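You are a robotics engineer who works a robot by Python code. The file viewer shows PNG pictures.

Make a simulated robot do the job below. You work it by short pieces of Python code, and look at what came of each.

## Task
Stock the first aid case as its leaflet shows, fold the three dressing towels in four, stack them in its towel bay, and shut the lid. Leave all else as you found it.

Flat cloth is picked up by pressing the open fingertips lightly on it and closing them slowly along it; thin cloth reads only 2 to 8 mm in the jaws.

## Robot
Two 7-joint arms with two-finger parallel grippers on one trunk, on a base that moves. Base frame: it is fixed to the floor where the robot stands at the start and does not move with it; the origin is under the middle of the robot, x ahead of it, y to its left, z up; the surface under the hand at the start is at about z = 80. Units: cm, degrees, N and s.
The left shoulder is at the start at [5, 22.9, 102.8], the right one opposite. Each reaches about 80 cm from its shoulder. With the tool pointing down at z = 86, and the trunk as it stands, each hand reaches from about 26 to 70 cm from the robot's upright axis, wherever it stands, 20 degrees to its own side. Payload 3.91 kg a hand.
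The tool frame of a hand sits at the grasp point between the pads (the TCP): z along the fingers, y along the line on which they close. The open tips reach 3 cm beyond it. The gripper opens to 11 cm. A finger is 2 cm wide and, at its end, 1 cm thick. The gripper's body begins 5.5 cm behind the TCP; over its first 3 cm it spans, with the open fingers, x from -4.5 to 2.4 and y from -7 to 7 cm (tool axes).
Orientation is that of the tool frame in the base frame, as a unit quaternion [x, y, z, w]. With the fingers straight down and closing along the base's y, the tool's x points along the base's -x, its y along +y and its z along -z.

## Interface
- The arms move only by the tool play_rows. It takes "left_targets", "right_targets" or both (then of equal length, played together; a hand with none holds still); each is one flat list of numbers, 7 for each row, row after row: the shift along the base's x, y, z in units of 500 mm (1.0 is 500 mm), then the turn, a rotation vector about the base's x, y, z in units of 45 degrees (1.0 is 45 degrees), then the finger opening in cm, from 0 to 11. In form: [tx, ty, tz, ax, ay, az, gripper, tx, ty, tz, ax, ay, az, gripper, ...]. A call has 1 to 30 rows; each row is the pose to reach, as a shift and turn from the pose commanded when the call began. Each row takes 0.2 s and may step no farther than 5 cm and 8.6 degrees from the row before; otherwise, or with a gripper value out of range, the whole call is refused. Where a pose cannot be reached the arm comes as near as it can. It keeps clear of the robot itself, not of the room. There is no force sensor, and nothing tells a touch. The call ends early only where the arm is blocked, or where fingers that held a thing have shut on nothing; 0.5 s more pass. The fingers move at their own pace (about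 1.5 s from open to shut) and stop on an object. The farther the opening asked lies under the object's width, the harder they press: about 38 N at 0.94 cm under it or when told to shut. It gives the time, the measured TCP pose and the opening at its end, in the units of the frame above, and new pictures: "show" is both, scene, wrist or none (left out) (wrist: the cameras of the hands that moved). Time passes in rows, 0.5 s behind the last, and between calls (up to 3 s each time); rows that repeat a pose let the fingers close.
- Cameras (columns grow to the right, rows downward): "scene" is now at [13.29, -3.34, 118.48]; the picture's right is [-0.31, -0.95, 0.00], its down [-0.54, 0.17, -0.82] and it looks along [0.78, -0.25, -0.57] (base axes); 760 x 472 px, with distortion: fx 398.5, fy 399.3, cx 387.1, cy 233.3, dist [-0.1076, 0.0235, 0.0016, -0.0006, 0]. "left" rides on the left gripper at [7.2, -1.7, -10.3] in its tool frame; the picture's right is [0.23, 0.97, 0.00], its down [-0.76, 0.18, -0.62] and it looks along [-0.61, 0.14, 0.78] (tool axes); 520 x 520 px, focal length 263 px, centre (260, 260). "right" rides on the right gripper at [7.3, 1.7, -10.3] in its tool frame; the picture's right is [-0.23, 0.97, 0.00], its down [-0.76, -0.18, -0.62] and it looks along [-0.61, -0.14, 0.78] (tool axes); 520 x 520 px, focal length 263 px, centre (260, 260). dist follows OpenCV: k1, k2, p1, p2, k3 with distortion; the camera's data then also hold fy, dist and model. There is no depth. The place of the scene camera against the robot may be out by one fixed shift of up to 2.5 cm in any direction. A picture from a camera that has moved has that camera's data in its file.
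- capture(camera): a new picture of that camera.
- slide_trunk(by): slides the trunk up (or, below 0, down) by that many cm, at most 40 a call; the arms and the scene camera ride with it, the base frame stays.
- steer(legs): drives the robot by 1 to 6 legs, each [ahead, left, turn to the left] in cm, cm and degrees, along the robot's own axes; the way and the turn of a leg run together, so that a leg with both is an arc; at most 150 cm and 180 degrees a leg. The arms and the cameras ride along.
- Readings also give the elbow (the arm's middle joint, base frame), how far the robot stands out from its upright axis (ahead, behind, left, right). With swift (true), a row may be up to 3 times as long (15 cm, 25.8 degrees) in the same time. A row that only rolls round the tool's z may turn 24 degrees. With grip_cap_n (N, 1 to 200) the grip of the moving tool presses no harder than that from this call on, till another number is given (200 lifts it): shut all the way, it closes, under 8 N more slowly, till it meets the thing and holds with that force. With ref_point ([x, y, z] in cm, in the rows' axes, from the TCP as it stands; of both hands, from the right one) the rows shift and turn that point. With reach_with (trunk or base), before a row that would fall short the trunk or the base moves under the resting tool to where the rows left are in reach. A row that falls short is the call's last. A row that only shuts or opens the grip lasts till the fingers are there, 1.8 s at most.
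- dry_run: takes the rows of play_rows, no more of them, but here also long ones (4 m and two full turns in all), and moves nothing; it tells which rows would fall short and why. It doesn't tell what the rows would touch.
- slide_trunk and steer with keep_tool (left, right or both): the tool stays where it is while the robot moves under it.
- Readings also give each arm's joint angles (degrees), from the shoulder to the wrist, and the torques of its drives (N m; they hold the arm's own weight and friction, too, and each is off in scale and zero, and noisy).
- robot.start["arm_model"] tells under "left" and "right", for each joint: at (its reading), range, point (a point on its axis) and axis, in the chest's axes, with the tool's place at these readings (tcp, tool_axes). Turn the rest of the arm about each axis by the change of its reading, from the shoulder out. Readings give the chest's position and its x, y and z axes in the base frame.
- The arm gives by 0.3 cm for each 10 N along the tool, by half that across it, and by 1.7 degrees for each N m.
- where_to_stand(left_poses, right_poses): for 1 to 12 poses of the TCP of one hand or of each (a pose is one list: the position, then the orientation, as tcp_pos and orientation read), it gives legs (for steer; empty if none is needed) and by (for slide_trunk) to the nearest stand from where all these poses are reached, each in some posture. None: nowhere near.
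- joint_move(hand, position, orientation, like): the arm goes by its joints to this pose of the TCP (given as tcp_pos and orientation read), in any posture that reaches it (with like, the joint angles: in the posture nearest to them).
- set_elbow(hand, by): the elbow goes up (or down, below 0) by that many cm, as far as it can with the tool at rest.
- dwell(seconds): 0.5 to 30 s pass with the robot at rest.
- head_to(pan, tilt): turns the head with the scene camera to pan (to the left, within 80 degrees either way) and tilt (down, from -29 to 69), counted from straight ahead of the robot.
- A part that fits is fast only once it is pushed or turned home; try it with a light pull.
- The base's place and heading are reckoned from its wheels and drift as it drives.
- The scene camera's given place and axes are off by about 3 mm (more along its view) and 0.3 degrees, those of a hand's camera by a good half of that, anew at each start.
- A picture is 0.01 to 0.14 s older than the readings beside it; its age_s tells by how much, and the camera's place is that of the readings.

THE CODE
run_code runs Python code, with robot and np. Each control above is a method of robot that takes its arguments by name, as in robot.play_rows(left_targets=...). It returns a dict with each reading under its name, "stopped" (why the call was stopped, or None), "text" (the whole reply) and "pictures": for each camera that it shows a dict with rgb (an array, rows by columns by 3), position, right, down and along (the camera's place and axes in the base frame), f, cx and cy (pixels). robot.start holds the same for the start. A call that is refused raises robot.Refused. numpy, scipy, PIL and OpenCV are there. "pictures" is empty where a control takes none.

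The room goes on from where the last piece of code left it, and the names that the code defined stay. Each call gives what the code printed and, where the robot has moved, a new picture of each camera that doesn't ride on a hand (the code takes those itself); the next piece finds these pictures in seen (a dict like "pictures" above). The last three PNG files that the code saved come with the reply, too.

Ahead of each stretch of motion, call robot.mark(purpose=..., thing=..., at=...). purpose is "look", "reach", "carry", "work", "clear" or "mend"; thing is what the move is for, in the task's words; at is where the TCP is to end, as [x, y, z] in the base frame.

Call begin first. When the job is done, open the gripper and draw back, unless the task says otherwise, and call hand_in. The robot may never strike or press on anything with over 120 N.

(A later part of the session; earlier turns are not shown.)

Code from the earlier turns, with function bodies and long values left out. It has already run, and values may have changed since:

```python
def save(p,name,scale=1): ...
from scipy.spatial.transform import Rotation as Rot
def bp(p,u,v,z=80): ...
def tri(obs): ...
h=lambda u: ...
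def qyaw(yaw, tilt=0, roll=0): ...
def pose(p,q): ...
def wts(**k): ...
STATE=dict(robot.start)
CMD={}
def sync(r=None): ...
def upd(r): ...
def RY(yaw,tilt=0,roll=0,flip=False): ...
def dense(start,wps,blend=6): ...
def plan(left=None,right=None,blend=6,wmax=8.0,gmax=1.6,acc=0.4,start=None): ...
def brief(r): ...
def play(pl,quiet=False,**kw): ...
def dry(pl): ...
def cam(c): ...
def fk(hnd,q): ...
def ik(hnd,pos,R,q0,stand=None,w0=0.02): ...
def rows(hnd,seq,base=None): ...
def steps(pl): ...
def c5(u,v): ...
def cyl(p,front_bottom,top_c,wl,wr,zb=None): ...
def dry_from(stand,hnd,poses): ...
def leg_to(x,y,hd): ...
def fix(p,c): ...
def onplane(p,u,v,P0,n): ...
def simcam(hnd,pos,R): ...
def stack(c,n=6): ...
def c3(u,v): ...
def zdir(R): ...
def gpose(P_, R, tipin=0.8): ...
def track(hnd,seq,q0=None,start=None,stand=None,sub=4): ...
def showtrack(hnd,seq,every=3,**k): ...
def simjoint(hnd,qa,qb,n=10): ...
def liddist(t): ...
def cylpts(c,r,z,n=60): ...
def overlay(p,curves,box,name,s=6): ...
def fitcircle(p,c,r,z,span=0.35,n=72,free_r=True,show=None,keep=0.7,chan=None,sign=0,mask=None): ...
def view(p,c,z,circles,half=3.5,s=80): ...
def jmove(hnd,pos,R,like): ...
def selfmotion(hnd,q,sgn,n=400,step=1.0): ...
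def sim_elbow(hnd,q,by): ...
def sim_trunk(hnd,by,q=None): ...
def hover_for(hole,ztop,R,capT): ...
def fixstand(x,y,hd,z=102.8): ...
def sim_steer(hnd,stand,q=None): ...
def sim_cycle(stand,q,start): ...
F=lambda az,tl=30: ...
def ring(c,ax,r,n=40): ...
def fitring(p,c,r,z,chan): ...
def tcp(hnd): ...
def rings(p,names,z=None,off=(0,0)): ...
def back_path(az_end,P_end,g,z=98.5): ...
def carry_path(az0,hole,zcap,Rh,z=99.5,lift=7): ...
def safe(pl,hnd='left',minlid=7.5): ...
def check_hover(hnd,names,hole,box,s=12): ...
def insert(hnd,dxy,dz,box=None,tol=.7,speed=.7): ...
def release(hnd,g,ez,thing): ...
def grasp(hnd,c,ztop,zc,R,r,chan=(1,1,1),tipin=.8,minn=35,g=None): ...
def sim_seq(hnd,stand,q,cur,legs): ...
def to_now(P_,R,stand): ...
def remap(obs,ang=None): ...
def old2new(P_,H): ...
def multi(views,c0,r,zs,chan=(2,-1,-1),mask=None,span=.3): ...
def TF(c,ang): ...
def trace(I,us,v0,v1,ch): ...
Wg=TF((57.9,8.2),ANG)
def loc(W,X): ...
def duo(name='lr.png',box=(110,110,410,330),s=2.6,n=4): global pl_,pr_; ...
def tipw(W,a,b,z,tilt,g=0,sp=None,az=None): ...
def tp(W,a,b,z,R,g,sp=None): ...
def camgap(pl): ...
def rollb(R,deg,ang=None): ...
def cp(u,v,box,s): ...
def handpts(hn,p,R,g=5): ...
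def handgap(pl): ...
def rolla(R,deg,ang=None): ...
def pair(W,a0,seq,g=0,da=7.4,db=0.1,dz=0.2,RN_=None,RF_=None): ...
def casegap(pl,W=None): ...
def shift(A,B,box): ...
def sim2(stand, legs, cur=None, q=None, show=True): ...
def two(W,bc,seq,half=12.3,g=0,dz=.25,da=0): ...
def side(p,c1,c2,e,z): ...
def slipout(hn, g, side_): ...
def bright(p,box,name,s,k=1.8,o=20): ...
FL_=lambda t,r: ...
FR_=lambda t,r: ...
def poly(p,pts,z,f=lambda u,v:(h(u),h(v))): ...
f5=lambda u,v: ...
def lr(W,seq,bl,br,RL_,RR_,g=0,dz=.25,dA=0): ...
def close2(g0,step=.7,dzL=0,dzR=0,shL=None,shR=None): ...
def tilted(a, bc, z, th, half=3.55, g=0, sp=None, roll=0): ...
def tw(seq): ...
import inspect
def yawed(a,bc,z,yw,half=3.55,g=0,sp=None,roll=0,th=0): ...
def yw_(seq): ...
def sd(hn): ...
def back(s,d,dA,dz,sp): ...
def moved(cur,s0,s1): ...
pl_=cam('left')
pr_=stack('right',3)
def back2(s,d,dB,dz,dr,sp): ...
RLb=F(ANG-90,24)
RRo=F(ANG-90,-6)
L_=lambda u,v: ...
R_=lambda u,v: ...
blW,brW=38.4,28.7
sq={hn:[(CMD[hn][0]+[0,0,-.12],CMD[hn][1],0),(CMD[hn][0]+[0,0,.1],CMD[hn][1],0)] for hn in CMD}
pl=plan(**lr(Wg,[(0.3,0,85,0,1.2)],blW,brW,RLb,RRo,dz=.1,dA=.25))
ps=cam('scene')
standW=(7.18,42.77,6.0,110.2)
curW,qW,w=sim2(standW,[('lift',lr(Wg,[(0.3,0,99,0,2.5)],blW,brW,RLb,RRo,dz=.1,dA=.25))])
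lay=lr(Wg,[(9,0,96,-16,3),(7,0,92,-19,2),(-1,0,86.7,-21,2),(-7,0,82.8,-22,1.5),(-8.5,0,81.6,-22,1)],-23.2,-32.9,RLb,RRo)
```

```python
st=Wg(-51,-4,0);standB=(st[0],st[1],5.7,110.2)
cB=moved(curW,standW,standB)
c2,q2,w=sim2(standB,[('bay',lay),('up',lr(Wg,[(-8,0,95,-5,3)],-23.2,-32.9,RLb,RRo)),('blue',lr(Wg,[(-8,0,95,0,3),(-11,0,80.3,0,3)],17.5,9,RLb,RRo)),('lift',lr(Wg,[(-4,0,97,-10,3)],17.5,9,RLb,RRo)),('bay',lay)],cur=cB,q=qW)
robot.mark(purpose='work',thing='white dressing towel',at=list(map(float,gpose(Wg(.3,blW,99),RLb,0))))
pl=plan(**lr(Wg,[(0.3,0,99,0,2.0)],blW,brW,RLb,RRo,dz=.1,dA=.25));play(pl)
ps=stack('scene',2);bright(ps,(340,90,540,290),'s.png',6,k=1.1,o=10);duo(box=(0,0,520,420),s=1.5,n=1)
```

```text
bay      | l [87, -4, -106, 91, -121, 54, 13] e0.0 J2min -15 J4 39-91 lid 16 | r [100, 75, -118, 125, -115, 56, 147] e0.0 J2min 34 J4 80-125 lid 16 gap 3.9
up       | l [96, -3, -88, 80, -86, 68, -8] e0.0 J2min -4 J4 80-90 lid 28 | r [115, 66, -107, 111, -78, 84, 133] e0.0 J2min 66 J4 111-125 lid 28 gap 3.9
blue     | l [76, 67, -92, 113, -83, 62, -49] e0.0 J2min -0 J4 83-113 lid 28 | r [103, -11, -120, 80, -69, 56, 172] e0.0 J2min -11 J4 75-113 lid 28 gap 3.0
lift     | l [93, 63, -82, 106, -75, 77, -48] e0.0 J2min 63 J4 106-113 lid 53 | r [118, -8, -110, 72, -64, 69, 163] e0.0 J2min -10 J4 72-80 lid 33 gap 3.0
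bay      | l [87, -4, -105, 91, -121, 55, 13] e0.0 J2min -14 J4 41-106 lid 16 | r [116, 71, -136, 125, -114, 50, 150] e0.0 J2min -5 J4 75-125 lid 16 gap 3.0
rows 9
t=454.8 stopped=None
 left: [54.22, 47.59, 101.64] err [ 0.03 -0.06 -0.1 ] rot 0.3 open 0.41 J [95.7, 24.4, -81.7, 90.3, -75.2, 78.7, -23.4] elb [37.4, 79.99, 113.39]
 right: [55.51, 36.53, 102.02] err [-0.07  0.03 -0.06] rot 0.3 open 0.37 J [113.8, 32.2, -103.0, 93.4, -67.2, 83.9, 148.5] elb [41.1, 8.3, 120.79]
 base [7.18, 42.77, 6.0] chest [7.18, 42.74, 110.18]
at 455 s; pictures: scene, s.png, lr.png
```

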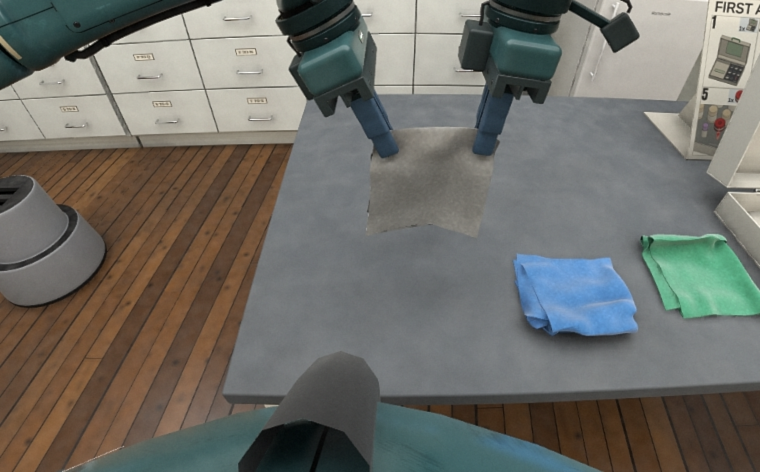

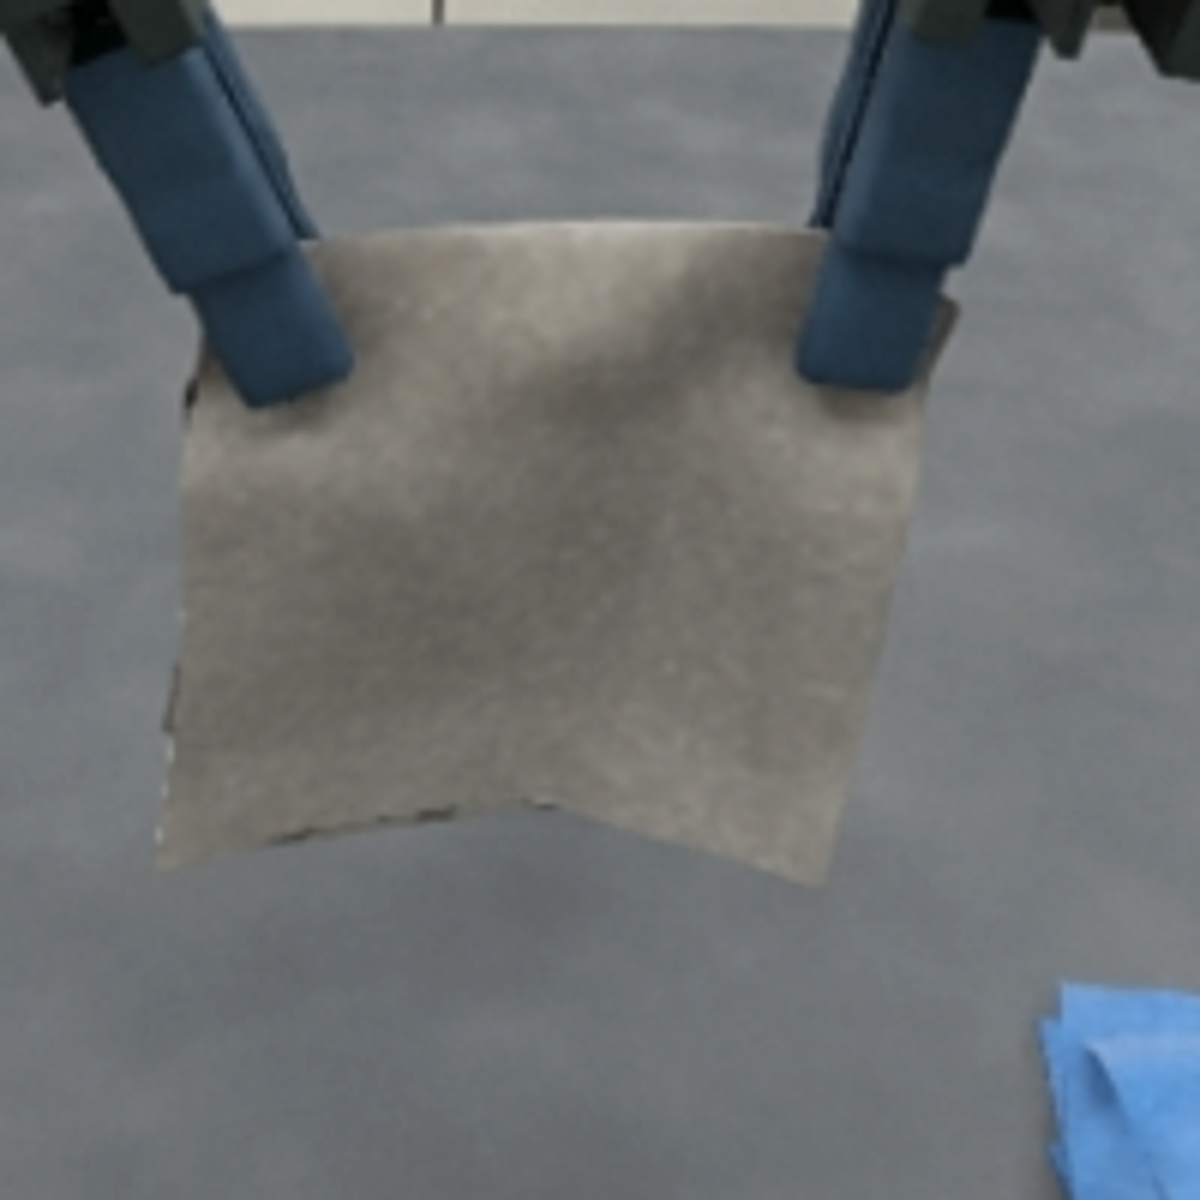

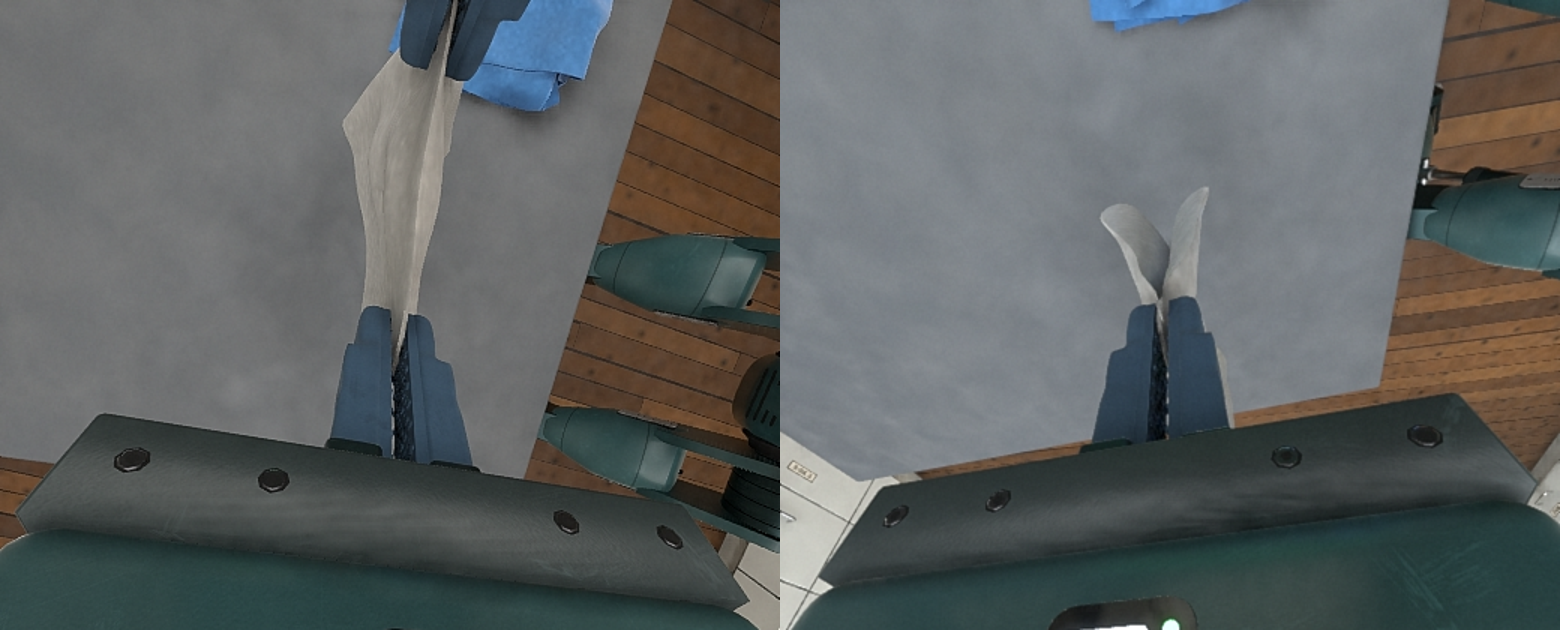

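```python
lg=leg_to(standB[0],standB[1],5.7);print(lg)
robot.mark(purpose='carry',thing='white dressing towel',at=list(map(float,gpose(Wg(-8.5,-23.2,81.6),rollb(RLb,-22),0))))
r=robot.steer(legs=[lg]);upd(r);sync(r);brief(r)
ps=stack('scene',3);save(ps,'s.png',2);duo(box=(0,0,520,420),s=1.5,n=2)
print(loc(Wg,np.r_[STATE['robot x, y, heading'][:2],0]))
```

```text
[-4.071146895913268, -43.51511503322956, -0.2999999999999998]
t=459.3 stopped=None
 left: [54.31, 3.94, 101.64] err [0. 0. 0.] rot 0.0 open 0.41 J [95.7, 24.4, -81.7, 90.3, -75.3, 78.7, -23.4] elb [37.6, 36.41, 113.31]
 right: [55.57, -7.11, 101.97] err [0. 0. 0.] rot 0.0 open 0.37 J [113.7, 32.2, -103.0, 93.4, -67.3, 83.9, 148.5] elb [40.98, -35.31, 120.72]
 base [6.69, -0.76, 5.4] chest [7.25, -0.74, 110.17]
[-51.85  -3.74   0.  ]
at 460 s; pictures: scene, s.png, lr.png
```

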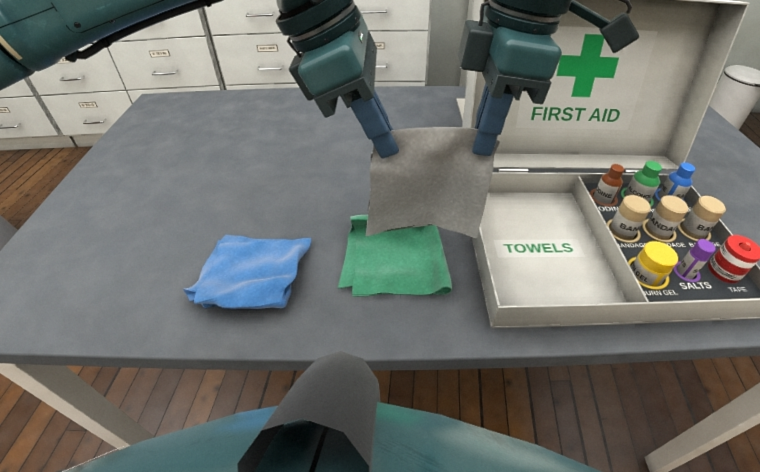

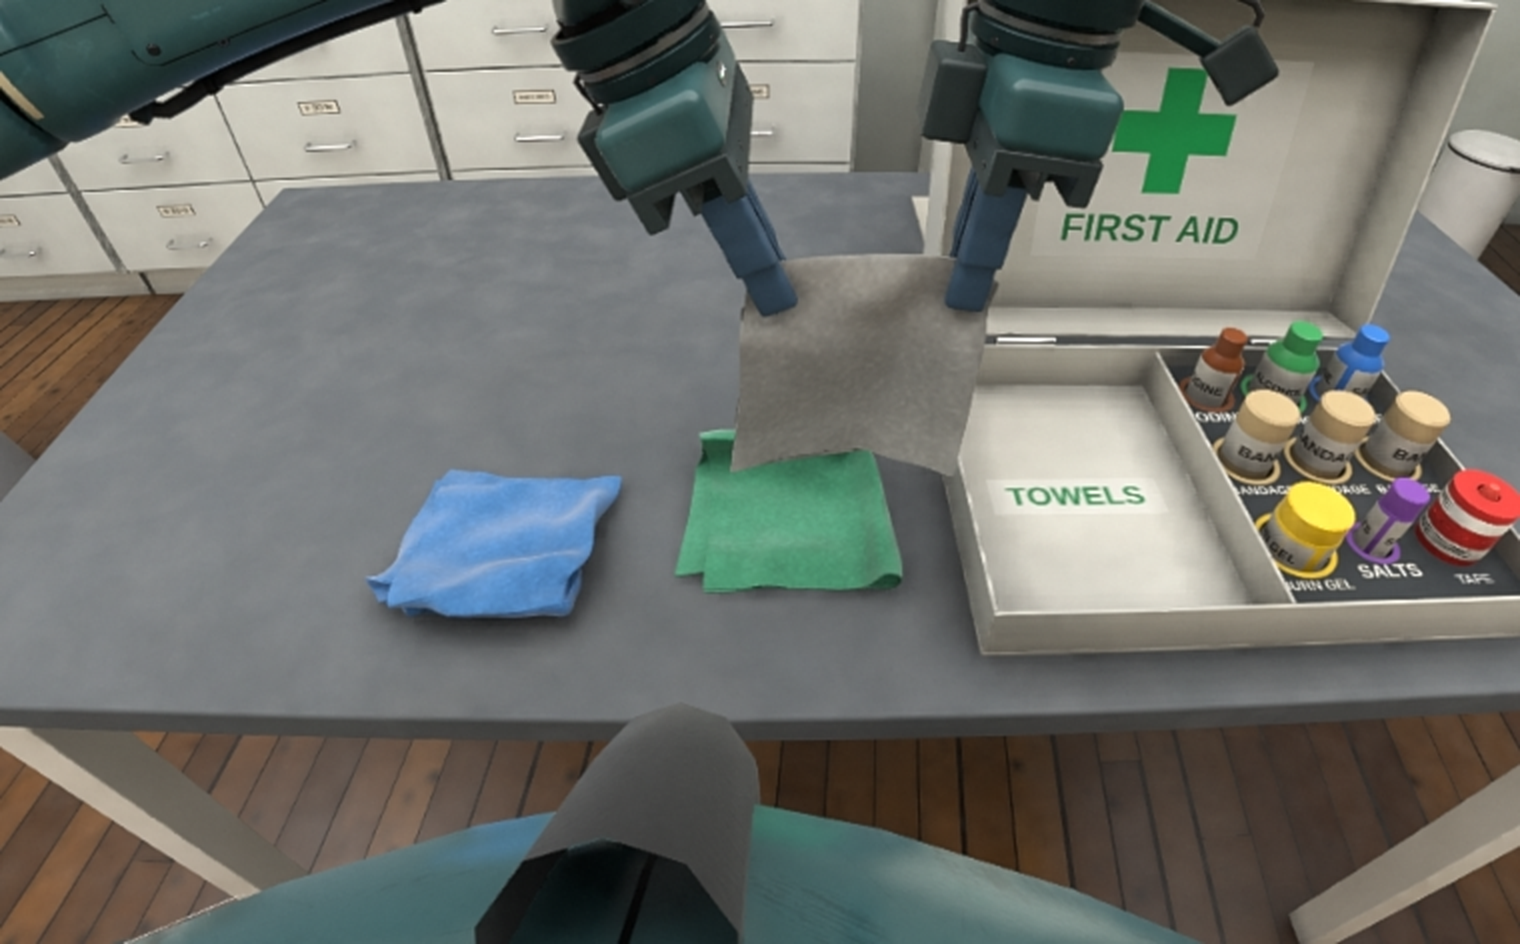

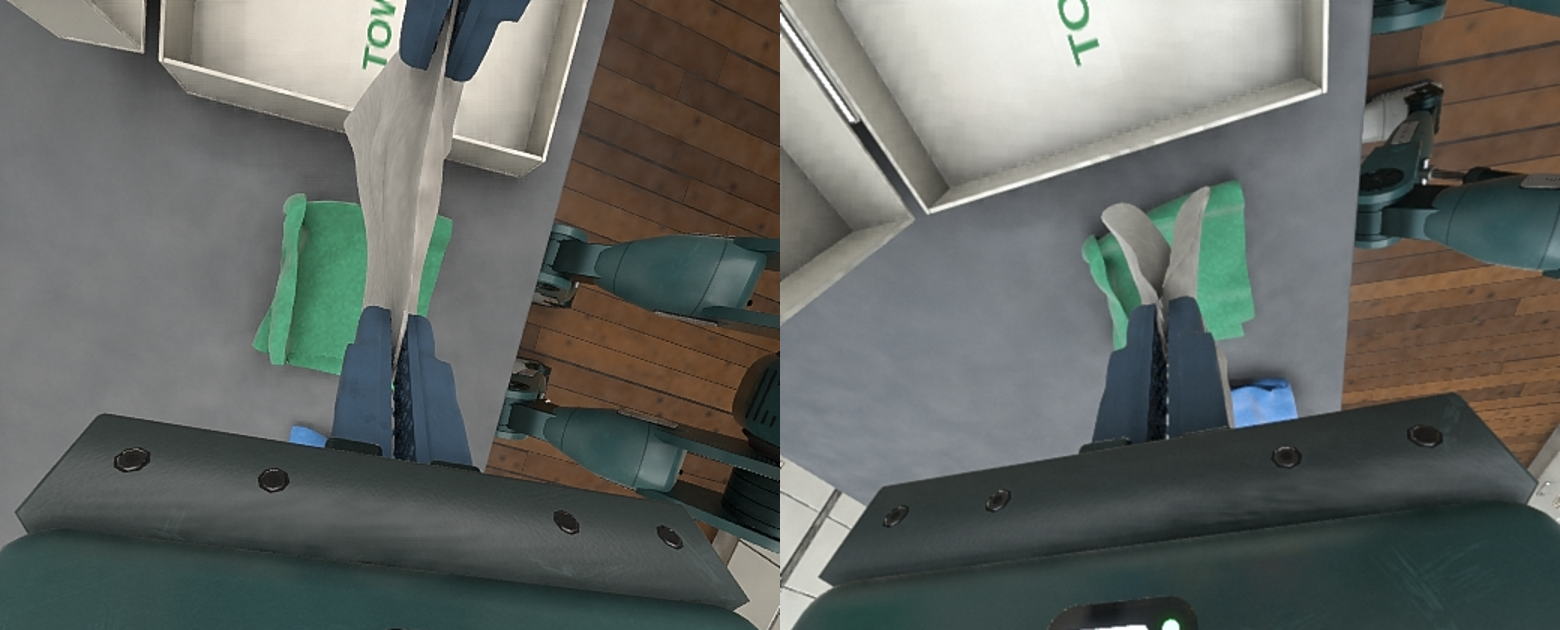

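```python
c=robot.capture(camera='scene');print({k:v for k,v in c.items() if k not in('pictures','text')}, c['text'][:300])
obsNL=[(pl_,*L_(543,161)),(pr_,*R_(1326,92)),(ps,994/2,614/2)]
obsFL=[(pl_,*L_(160,60)),(pr_,*R_(928,213))]
for nm,o in(('NL',obsNL),('FL',obsFL)):
    try: print(nm,tri(o))
    except Exception as e: print(e)
    for p,u,v in o: print('  ',np.round(loc(Wg,bp(p,u,v,84.3)),2))
for nm,uv in dict(divN=(1293,604),divF=(1157,351),tableN=(760,722)).items():
    print(nm,np.round(loc(Wg,bp(ps,uv[0]/2,uv[1]/2,84.3 if nm!='tableN' else 79.8)),1))
```

```text
{'stopped': None, 'taken': ''} taken
NL (array([ 45.89, -10.79,  83.92]), [0.17, 0.09, 0.19])
   [-13.61 -17.39  84.3 ]
   [-13.83 -17.69  84.3 ]
   [-14.11 -17.75  84.3 ]
FL (array([71.3 , -7.6 , 84.33]), [0.09, 0.09])
   [ 11.64 -17.05  84.3 ]
   [ 11.86 -17.08  84.3 ]
divN [-13.8 -36.5  84.3]
divF [ 11.5 -36.6  84.3]
tableN [-18.5  -4.1  79.8]
at 460 s; pictures: none, as the robot has not moved
```

```python
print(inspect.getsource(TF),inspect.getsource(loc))
W0=TF((0,0),6.5);o=Wg(-13.65,-17.45,0)-W0(-13.6,-18.5,0);Wc=TF(tuple(o[:2]),6.5);print(o)
print('NL',loc(Wc,tri(obsNL)[0]),'FL',loc(Wc,tri(obsFL)[0]),'div',loc(Wc,bp(ps,1293/2,302,84.3)),loc(Wc,bp(ps,1157/2,175.5,84.3)))
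tipL=np.array(STATE['left_tcp_pos'])+3*zdir(CMD['left'][1]);tipR=np.array(STATE['right_tcp_pos'])+3*zdir(CMD['right'][1])
print('tips',loc(Wc,tipL),loc(Wc,tipR))
for nm,o_ in dict(nearR=[(ps,951/2,474/2),(pr_,*R_(1207,187))],farR=[(pr_,*R_(1104,214)),(pl_,*L_(343,125))]).items():
    X,e=tri(o_);print(nm,np.round(loc(Wc,X),1),e)
print('nearL',[np.round(loc(Wc,bp(ps,366,235.5,z)),1) for z in(87.5,88,88.5)])
```

```text
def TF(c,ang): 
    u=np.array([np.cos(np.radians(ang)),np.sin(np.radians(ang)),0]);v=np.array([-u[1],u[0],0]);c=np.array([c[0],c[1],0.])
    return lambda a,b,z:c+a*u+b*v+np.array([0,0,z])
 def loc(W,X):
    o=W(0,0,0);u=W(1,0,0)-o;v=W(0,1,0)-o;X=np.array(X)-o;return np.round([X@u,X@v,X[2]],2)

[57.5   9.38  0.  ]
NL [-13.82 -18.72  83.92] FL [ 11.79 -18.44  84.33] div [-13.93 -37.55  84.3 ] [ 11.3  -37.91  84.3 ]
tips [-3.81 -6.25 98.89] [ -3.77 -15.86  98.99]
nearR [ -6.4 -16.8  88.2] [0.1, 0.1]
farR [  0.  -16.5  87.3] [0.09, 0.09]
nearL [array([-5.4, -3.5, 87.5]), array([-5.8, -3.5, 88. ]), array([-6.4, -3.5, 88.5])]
at 460 s; pictures: none, as the robot has not moved
```

```python
bl,br=-24.0,-33.65
kwb=dict(dz=.1,dA=.1)
w1=lr(Wc,[(3.5,6,99.3,-10,3.5),(6.2,0,98,-16,2.5),(6.3,0,94,-18,1.5)],bl,br,RLb,RRo,**kwb)
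p1=plan(**w1,blend=2)
w2=lr(Wc,[(5.6,0,92.3,-19,1.2),(0.7,0,89.9,-20,1.8),(-6.3,0,83.8,-22,1.5),(-8.0,0,82.1,-23,1.),(-8.9,0,81.7,-23,.7)],bl,br,RLb,RRo,**kwb)
p2=plan(**w2,blend=1.5,start={hn:list(p1[hn][-1]) for hn in p1})
for hn in p1:
    t=track(hn,p1[hn]+p2[hn]);Q=np.array([a[0] for a in t]);print(hn,Q.min(0).round(),Q.max(0).round(),max(a[2] for a in t).round(2),liddist(t).min())
print(casegap(p1,Wc),casegap(p2,Wc),handgap(p1).min(),handgap(p2).min(),dry(p1))
for a in p1['left']: print(loc(Wc,a[0]+3*zdir(a[1])))
```

```text
left [  87.  -11. -105.   48. -123.   55.  -34.] [ 97.  22. -82.  92. -76.  78.  14.] 0.02 18.5
right [ 100.   33. -118.   84. -116.   55.  122.] [ 114.   74. -103.  126.  -68.   84.  148.] 0.01 18.1
{'left': array([ 9.8, 19. , 10.5, 15.7, 14.9,  6.5]), 'right': array([14.5, 17.1, 10.9,  9.6,  6.6,  7. ])} {'left': array([ 2. ,  1.1,  9.6, 12.3, 13.8,  6.7]), 'right': array([12.1,  1.2,  9.9,  2.2,  2.1,  7.1])} 3.9 4.0 every row is in reach
[-3.   -7.55 98.93]
[ -1.45 -10.04  99.01]
[  0.26 -12.79  99.11]
[  1.98 -15.55  99.21]
[  3.56 -18.26  99.16]
[  4.55 -20.33  98.79]
[  5.48 -22.41  98.33]
[  6.13 -23.79  97.19]
[  6.25 -24.    95.86]
[  6.28 -24.    94.64]
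[  6.3 -24.   94. ]
at 460 s; pictures: scene
```

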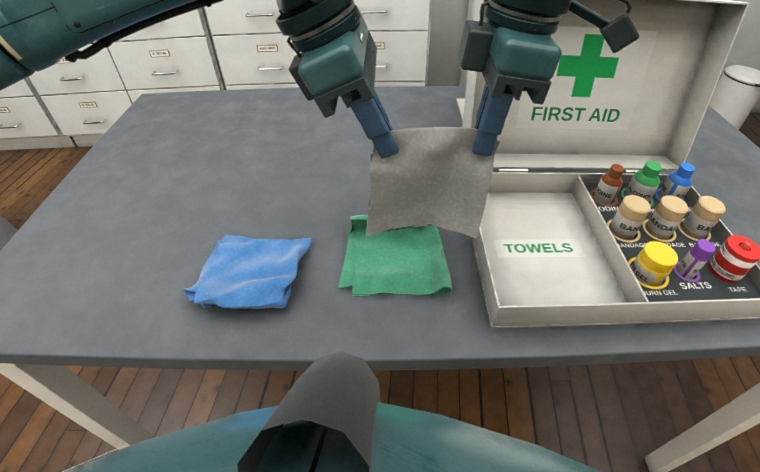

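```python
play(p1)
ps=cam('scene');bright(ps,(440,70,700,340),'s.png',4,k=1.1,o=10);duo(box=(0,0,520,420),s=1.5,n=1)
```

```text
rows 11
t=462.5 stopped=None
 left: [65.48, -12.67, 96.62] err [-0.03 -0.05  0.01] rot 0.3 open 0.41 J [93.0, -10.6, -88.9, 50.2, -91.0, 62.7, -32.3] elb [40.59, 17.98, 111.78]
 right: [66.82, -23.66, 96.93] err [ 0.04  0.07 -0.01] rot 0.4 open 0.37 J [107.7, 51.1, -107.5, 86.6, -83.5, 69.1, 123.5] elb [36.9, -43.69, 115.98]
 base [6.7, -0.74, 5.4] chest [7.25, -0.66, 110.19]
at 463 s; pictures: scene, s.png, lr.png
```

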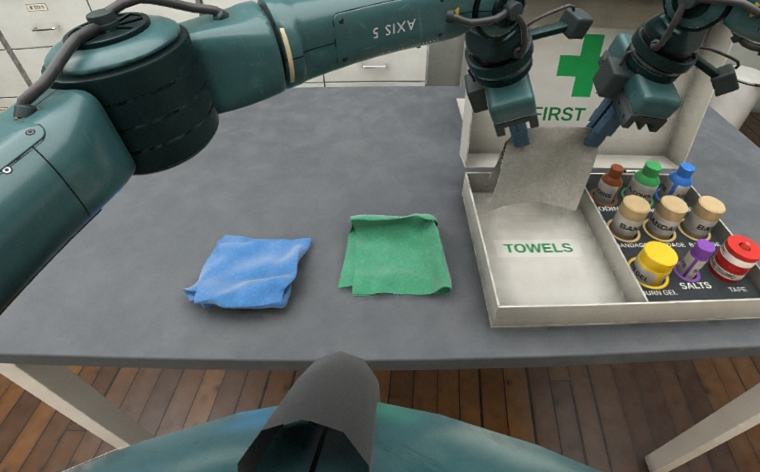

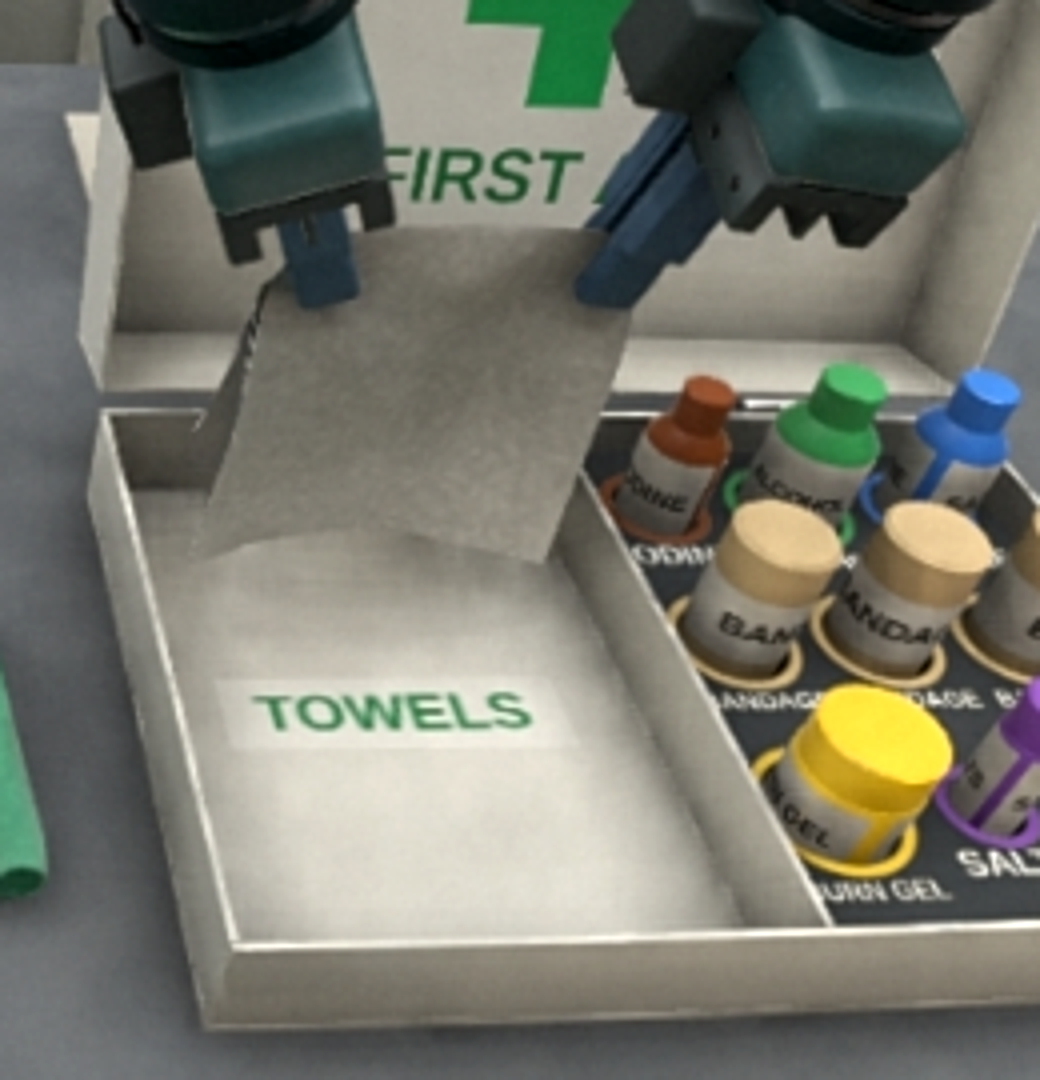

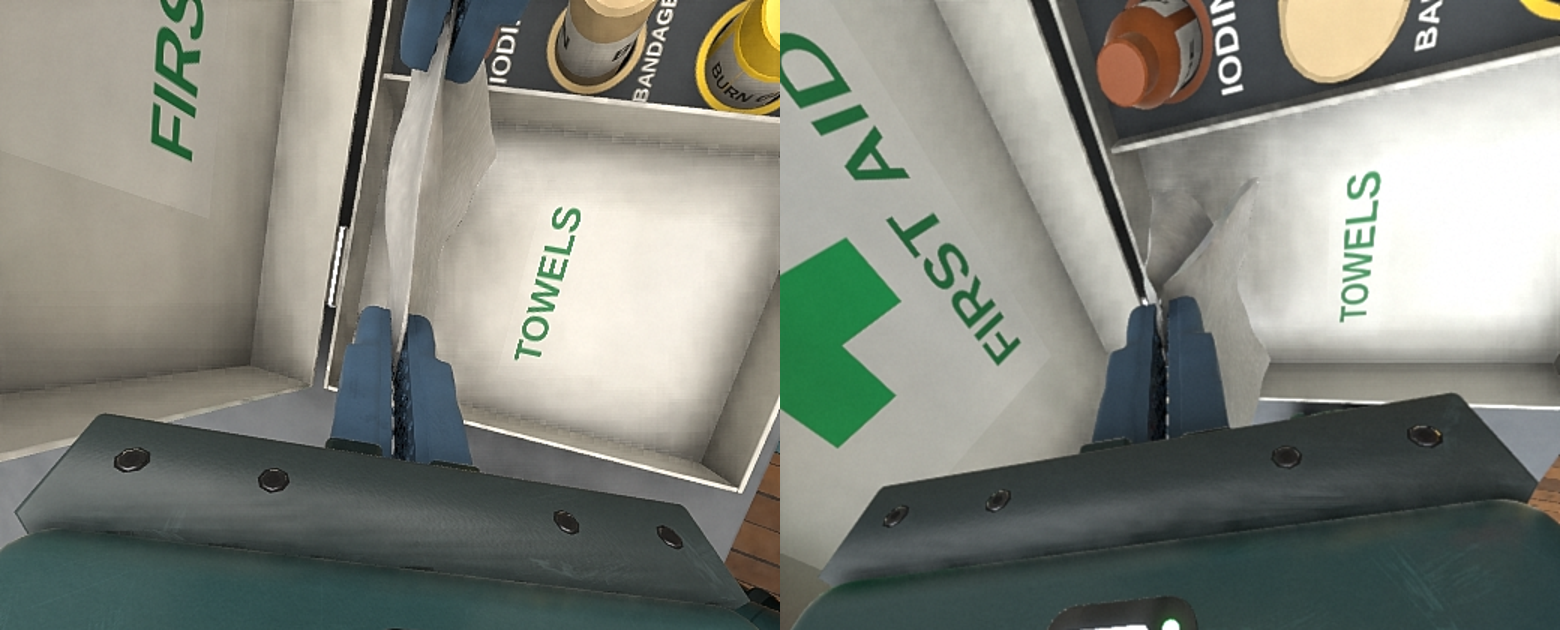

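```python
nl=loc(Wc,bp(pl_,*L_(739,490),84.2));fl=loc(Wc,bp(pl_,*L_(327,387),84.3));dv=loc(Wc,bp(pr_,*R_(1490,57),84.3));dv2=loc(Wc,bp(pl_,*L_(770,117),84.3))
print(nl,fl,dv,dv2)
assert abs(nl[0]+13.5)<.8 and abs(nl[1]+18.6)<.8
d=dry(p2);print(d);assert d.startswith('every')
play(p2)
ps=cam('scene');bright(ps,(440,120,720,380),'s.png',4,k=1.1,o=10);duo(box=(0,0,520,420),s=1.5,n=1)
```

```text
[-13.35 -18.83  84.2 ] [ 11.8 -18.8  84.3] [ -4.45 -37.94  84.3 ] [ -7.96 -37.3   84.3 ]
every row is in reach
rows 16
t=467.4 stopped=None
 left: [50.12, -14.39, 84.27] err [-0.07 -0.02  0.05] rot 0.2 open 0.41 J [87.0, -4.0, -105.2, 91.4, -122.4, 55.2, 14.0] elb [40.9, 21.59, 108.1]
 right: [51.43, -25.4, 84.58] err [-0.01  0.08  0.03] rot 0.2 open 0.37 J [99.5, 74.9, -118.0, 125.9, -116.3, 54.9, 148.0] elb [27.2, -51.33, 110.9]
 base [6.7, -0.74, 5.5] chest [7.25, -0.64, 110.21]
at 467 s; pictures: scene, s.png, lr.png
```

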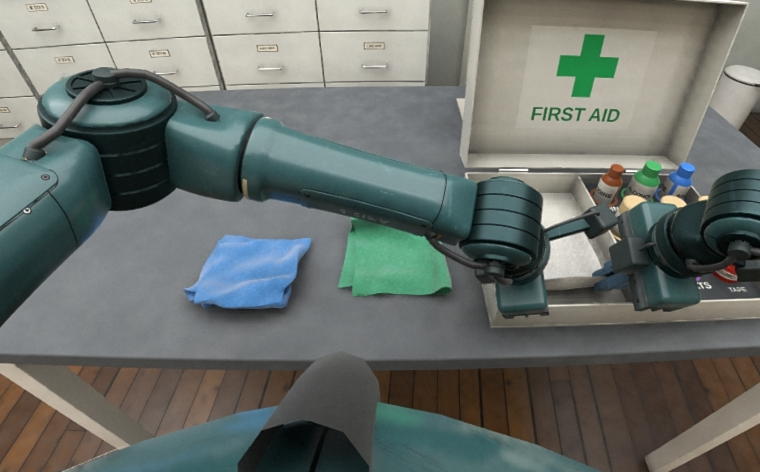

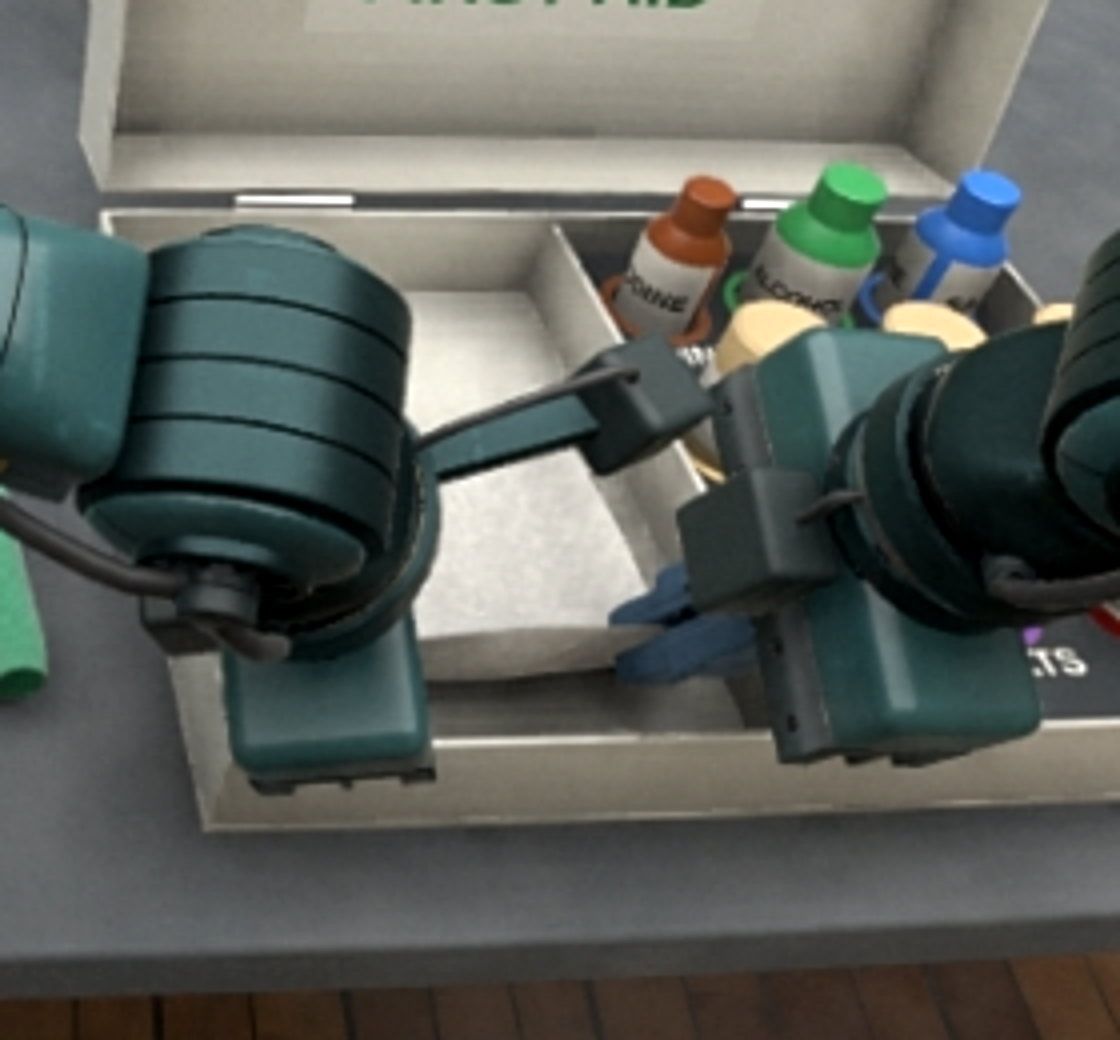

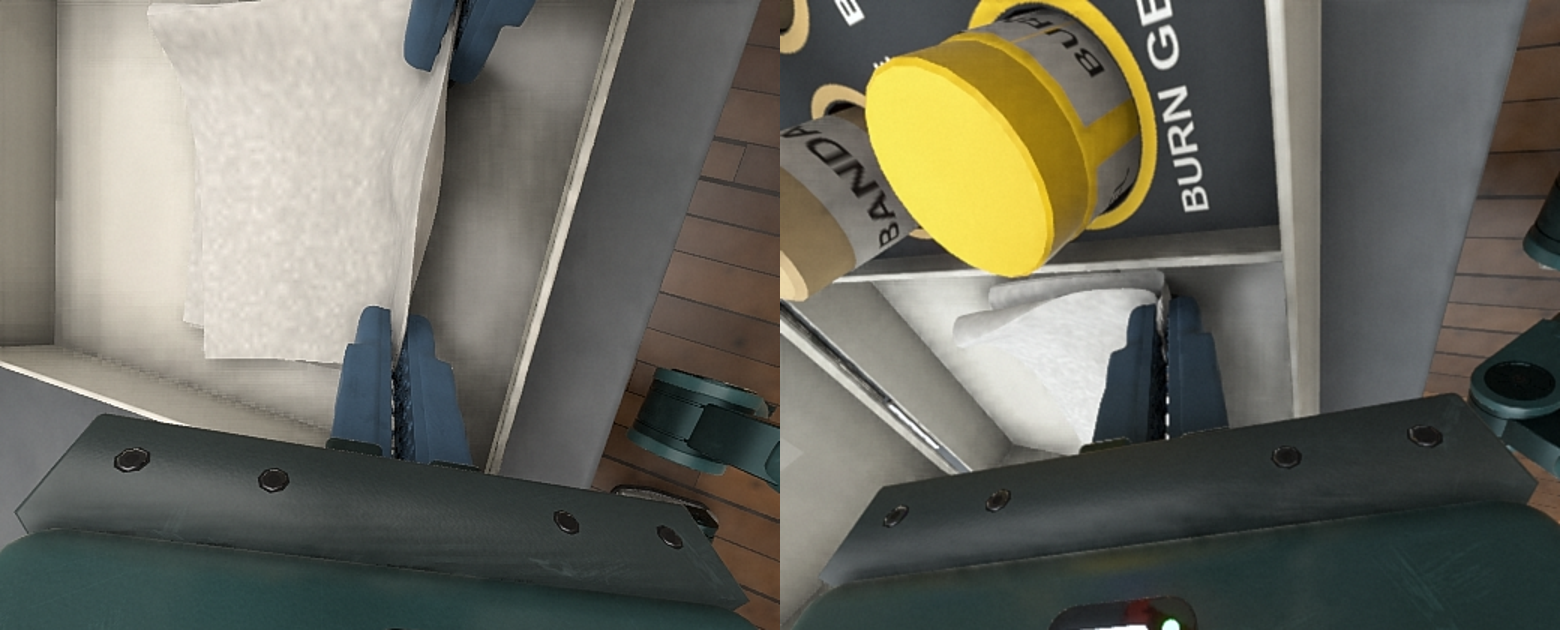

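```python
pl_=stack('left',4);pr_=stack('right',4)
bright(pr_,(90,160,290,320),'r.png',6,k=2.2,o=100)
bright(pl_,(80,0,320,270),'l.png',4,k=3,o=140)
for nm,uv,z in [('lower end',(990,297),80.5),('upper end',(955,330),81.3)]:
    print(nm,loc(Wc,bp(pr_,*R_(*uv),z)))
for nm,uv,z in [('c1',(204,358),80.6),('c2',(183,323),80.5),('bead',(148,5),81.3)]:
    print(nm,loc(Wc,bp(pl_,*L_(*uv),z)))
```

```text
lower end [  1.84 -33.81  80.5 ]
upper end [  5.19 -32.14  81.3 ]
c1 [  0.51 -20.77  80.6 ]
c2 [  2.01 -22.17  80.5 ]
bead [  4.2  -34.91  81.3 ]
at 467 s; pictures: r.png, l.png
```

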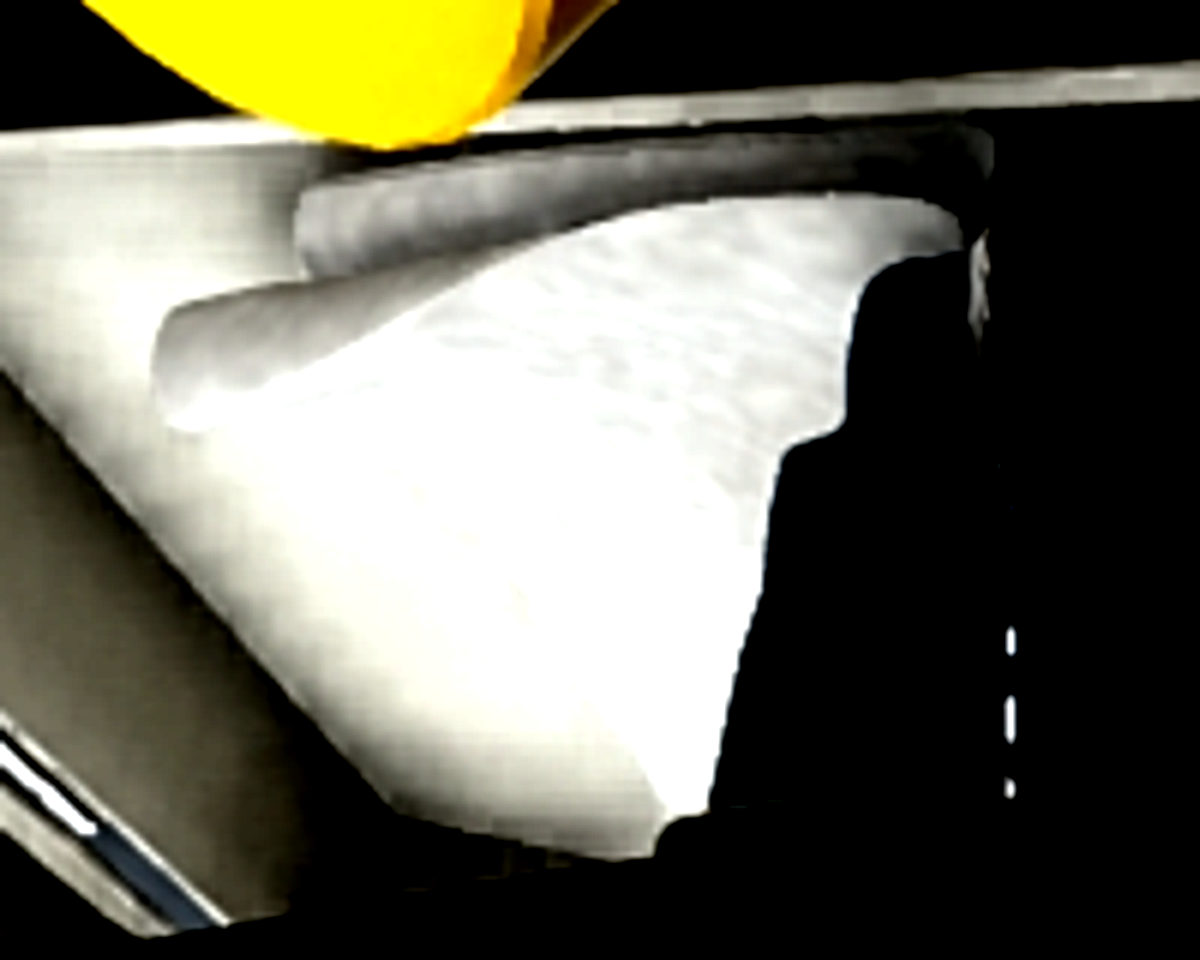

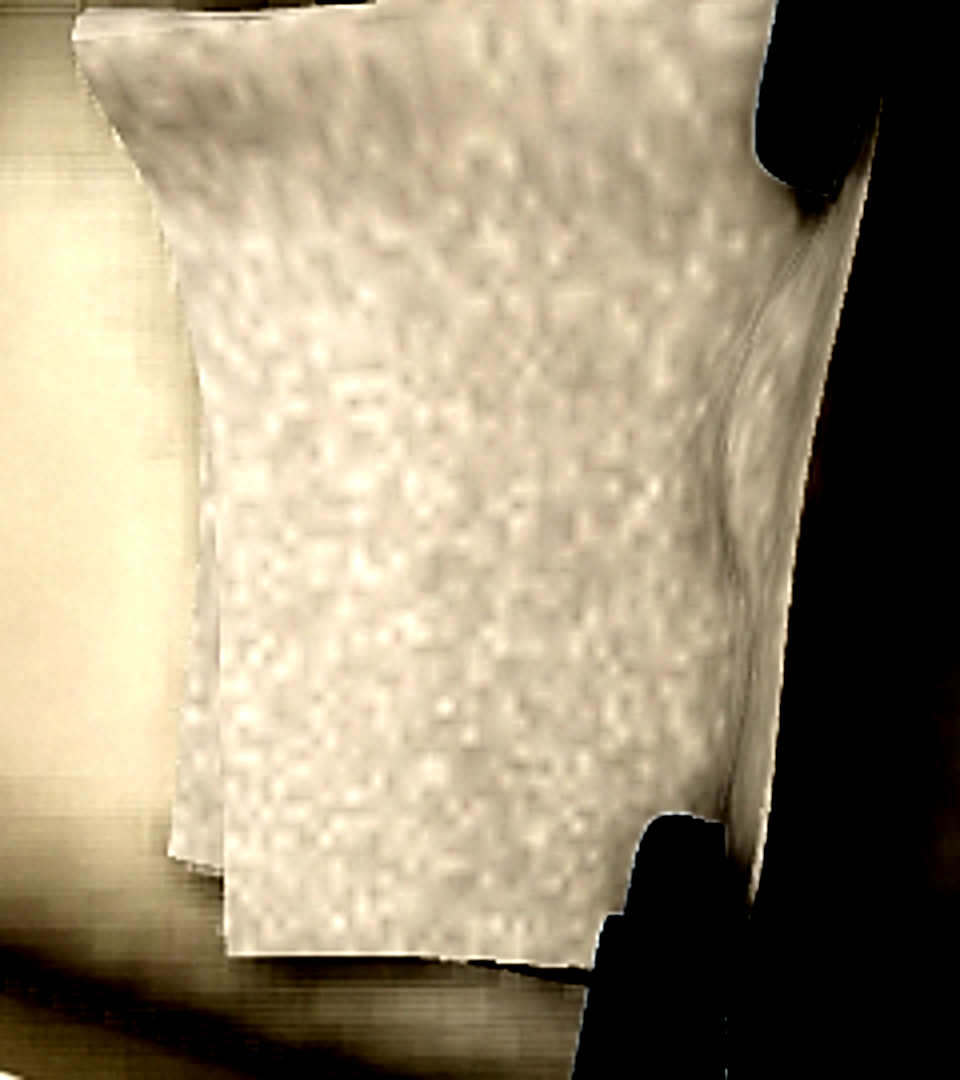

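```python
dac=Wc(1,0,0)-Wc(0,0,0);dbc=Wc(0,1,0)-Wc(0,0,0)
def backc(s,d,dA,dz,dr,sp,g=None):
    tip=s[0]+3*zdir(s[1]);ax=Rot.from_rotvec(np.radians(dr)*dbc);tip=tip-zdir(s[1])*d+dA*dac+[0,0,dz];R=ax*s[1];return (tip-3*zdir(R),R,s[2] if g is None else g,sp)
sL=slipout('left',2.0,sd('left'));sR=slipout('right',2.0,sd('right'))
rel1=dict(left=[tuple(sL)+(0.25,)],right=[tuple(sR)+(0.25,)])
print(loc(Wc,Wg(-11.5,13,0)))
rel2=dict(left=[backc(sL,2.2,-.1,0,0,1.2),backc(sL,4.3,-.7,0,0,1.6),tp(Wc,-11.5,-19,92,rollb(RLb,-14),3,3.5),tp(Wc,-11.5,2,93,rollb(RLb,-6),4,4.5),tp(Wc,-12,15.5,87.5,RLb,4,3)],
          right=[backc(sR,2.2,-.1,0,0,1.2),backc(sR,4.3,-.7,0,0,1.6),tp(Wc,-11.5,-30.5,92.5,rollb(RRo,-14),3,3.5),tp(Wc,-11.5,-9,93,rollb(RRo,-6),4,4.5),tp(Wc,-12,6.5,87.5,RRo,4,3)])
p1=plan(**rel1);p2=plan(**rel2,blend=2,start={hn:list(p1[hn][-1]) for hn in p1})
for hn in p1:
    t=track(hn,p1[hn]+p2[hn]);Q=np.array([a[0] for a in t]);print(hn,Q.min(0).round(),Q.max(0).round(),max(a[2] for a in t).round(2),liddist(t).min())
print(casegap(p1,Wc),casegap(p2,Wc),handgap(p2).min(),len(p2['left']))
```

```text
[-11.08  11.92   0.  ]
left [  87.   -4. -105.   91. -122.   55.  -43.] [ 97.  69. -92. 122. -76.  68.  16.] 0.02 31.8
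right [  99.   -6. -119.   88. -116.   55.  145.] [ 122.   79. -104.  131.  -61.   75.  172.] 0.01 31.9
{'left': array([ 1.9,  0.7, 18.2, 12.3, 13.7, 19.1]), 'right': array([12.1,  0.8, 18.2,  2.2,  2.1, 19.2])} {'left': array([ 1.9,  0.4, 18.4, 12.5, 14.1, 19.4]), 'right': array([ 7.9,  0.7, 18.5,  2.2,  2.4, 19.4])} 3.5 17
at 467 s; pictures: none, as the robot has not moved
```

```python
sL=slipout('left',1.8,sd('left'));sR=slipout('right',1.8,sd('right'))
rel1=dict(left=[tuple(sL)+(0.25,)],right=[tuple(sR)+(0.25,)])
for hn,s in(('left',sL),('right',sR)):
    rel2[hn][0]=backc(s,2.2,.15,0,0,1.2);rel2[hn][1]=backc(s,4.4,-.4,0,0,1.6)
p1=plan(**rel1);p2=plan(**rel2,blend=2,start={hn:list(p1[hn][-1]) for hn in p1})
print(casegap(p1,Wc),casegap(p2,Wc))
robot.mark(purpose='clear',thing='white dressing towel',at=list(map(float,rel2['left'][2][0])))
play(p1,quiet=True)
k=8
print([loc(Wc,a[0]+3*zdir(a[1])) for a in p2['left'][:k]])
pa={hn:p2[hn][:k] for hn in p2};pb={hn:p2[hn][k:] for hn in p2}
d=dry(p2);print(d);assert d.startswith('every')
robot.mark(purpose='reach',thing='blue dressing towel',at=list(map(float,gpose(Wc(-11,16,80.3),RLb,0))))
play(p2)
ps=stack('scene',3);bright(ps,(450,150,680,340),'s.png',5,k=1.6,o=70);duo(box=(0,0,520,420),s=1.5,n=2)
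```

```text
{'left': array([ 1.9,  0.7, 18.3, 12.3, 13.7, 19.3]), 'right': array([12.1,  0.8, 18.4,  2.2,  2.1, 19.4])} {'left': array([ 1.9,  0.7, 18.5, 12.5, 14.1, 19.5]), 'right': array([ 7.9,  0.9, 18.5,  2.2,  2.4, 19.5])}
[array([ -8.62, -23.77,  82.38]), array([ -8.96, -23.31,  83.32]), array([ -9.59, -22.75,  84.45]), array([-10.26, -22.13,  85.73]), array([-10.91, -20.71,  88.57]), array([-11.4 , -19.02,  91.36]), array([-11.5 , -14.97,  92.19]), array([-11.5 , -10.63,  92.39])]
every row is in reach
rows 17
t=472.5 stopped=None
 left: [43.73, 24.76, 90.24] err [ 0.03  0.12 -0.  ] rot 0.3 open 4.0 J [88.8, 68.7, -93.5, 118.7, -76.2, 68.1, -43.7] elb [20.2, 52.01, 109.69]
 right: [44.89, 14.25, 90.46] err [ 0.02  0.08 -0.02] rot 0.3 open 4.03 J [113.8, -6.1, -116.7, 88.2, -61.5, 58.1, 171.8] elb [42.31, -15.09, 121.6]
 base [6.7, -0.74, 5.4] chest [7.25, -0.66, 110.11]
at 472 s; pictures: scene, s.png, lr.png
```

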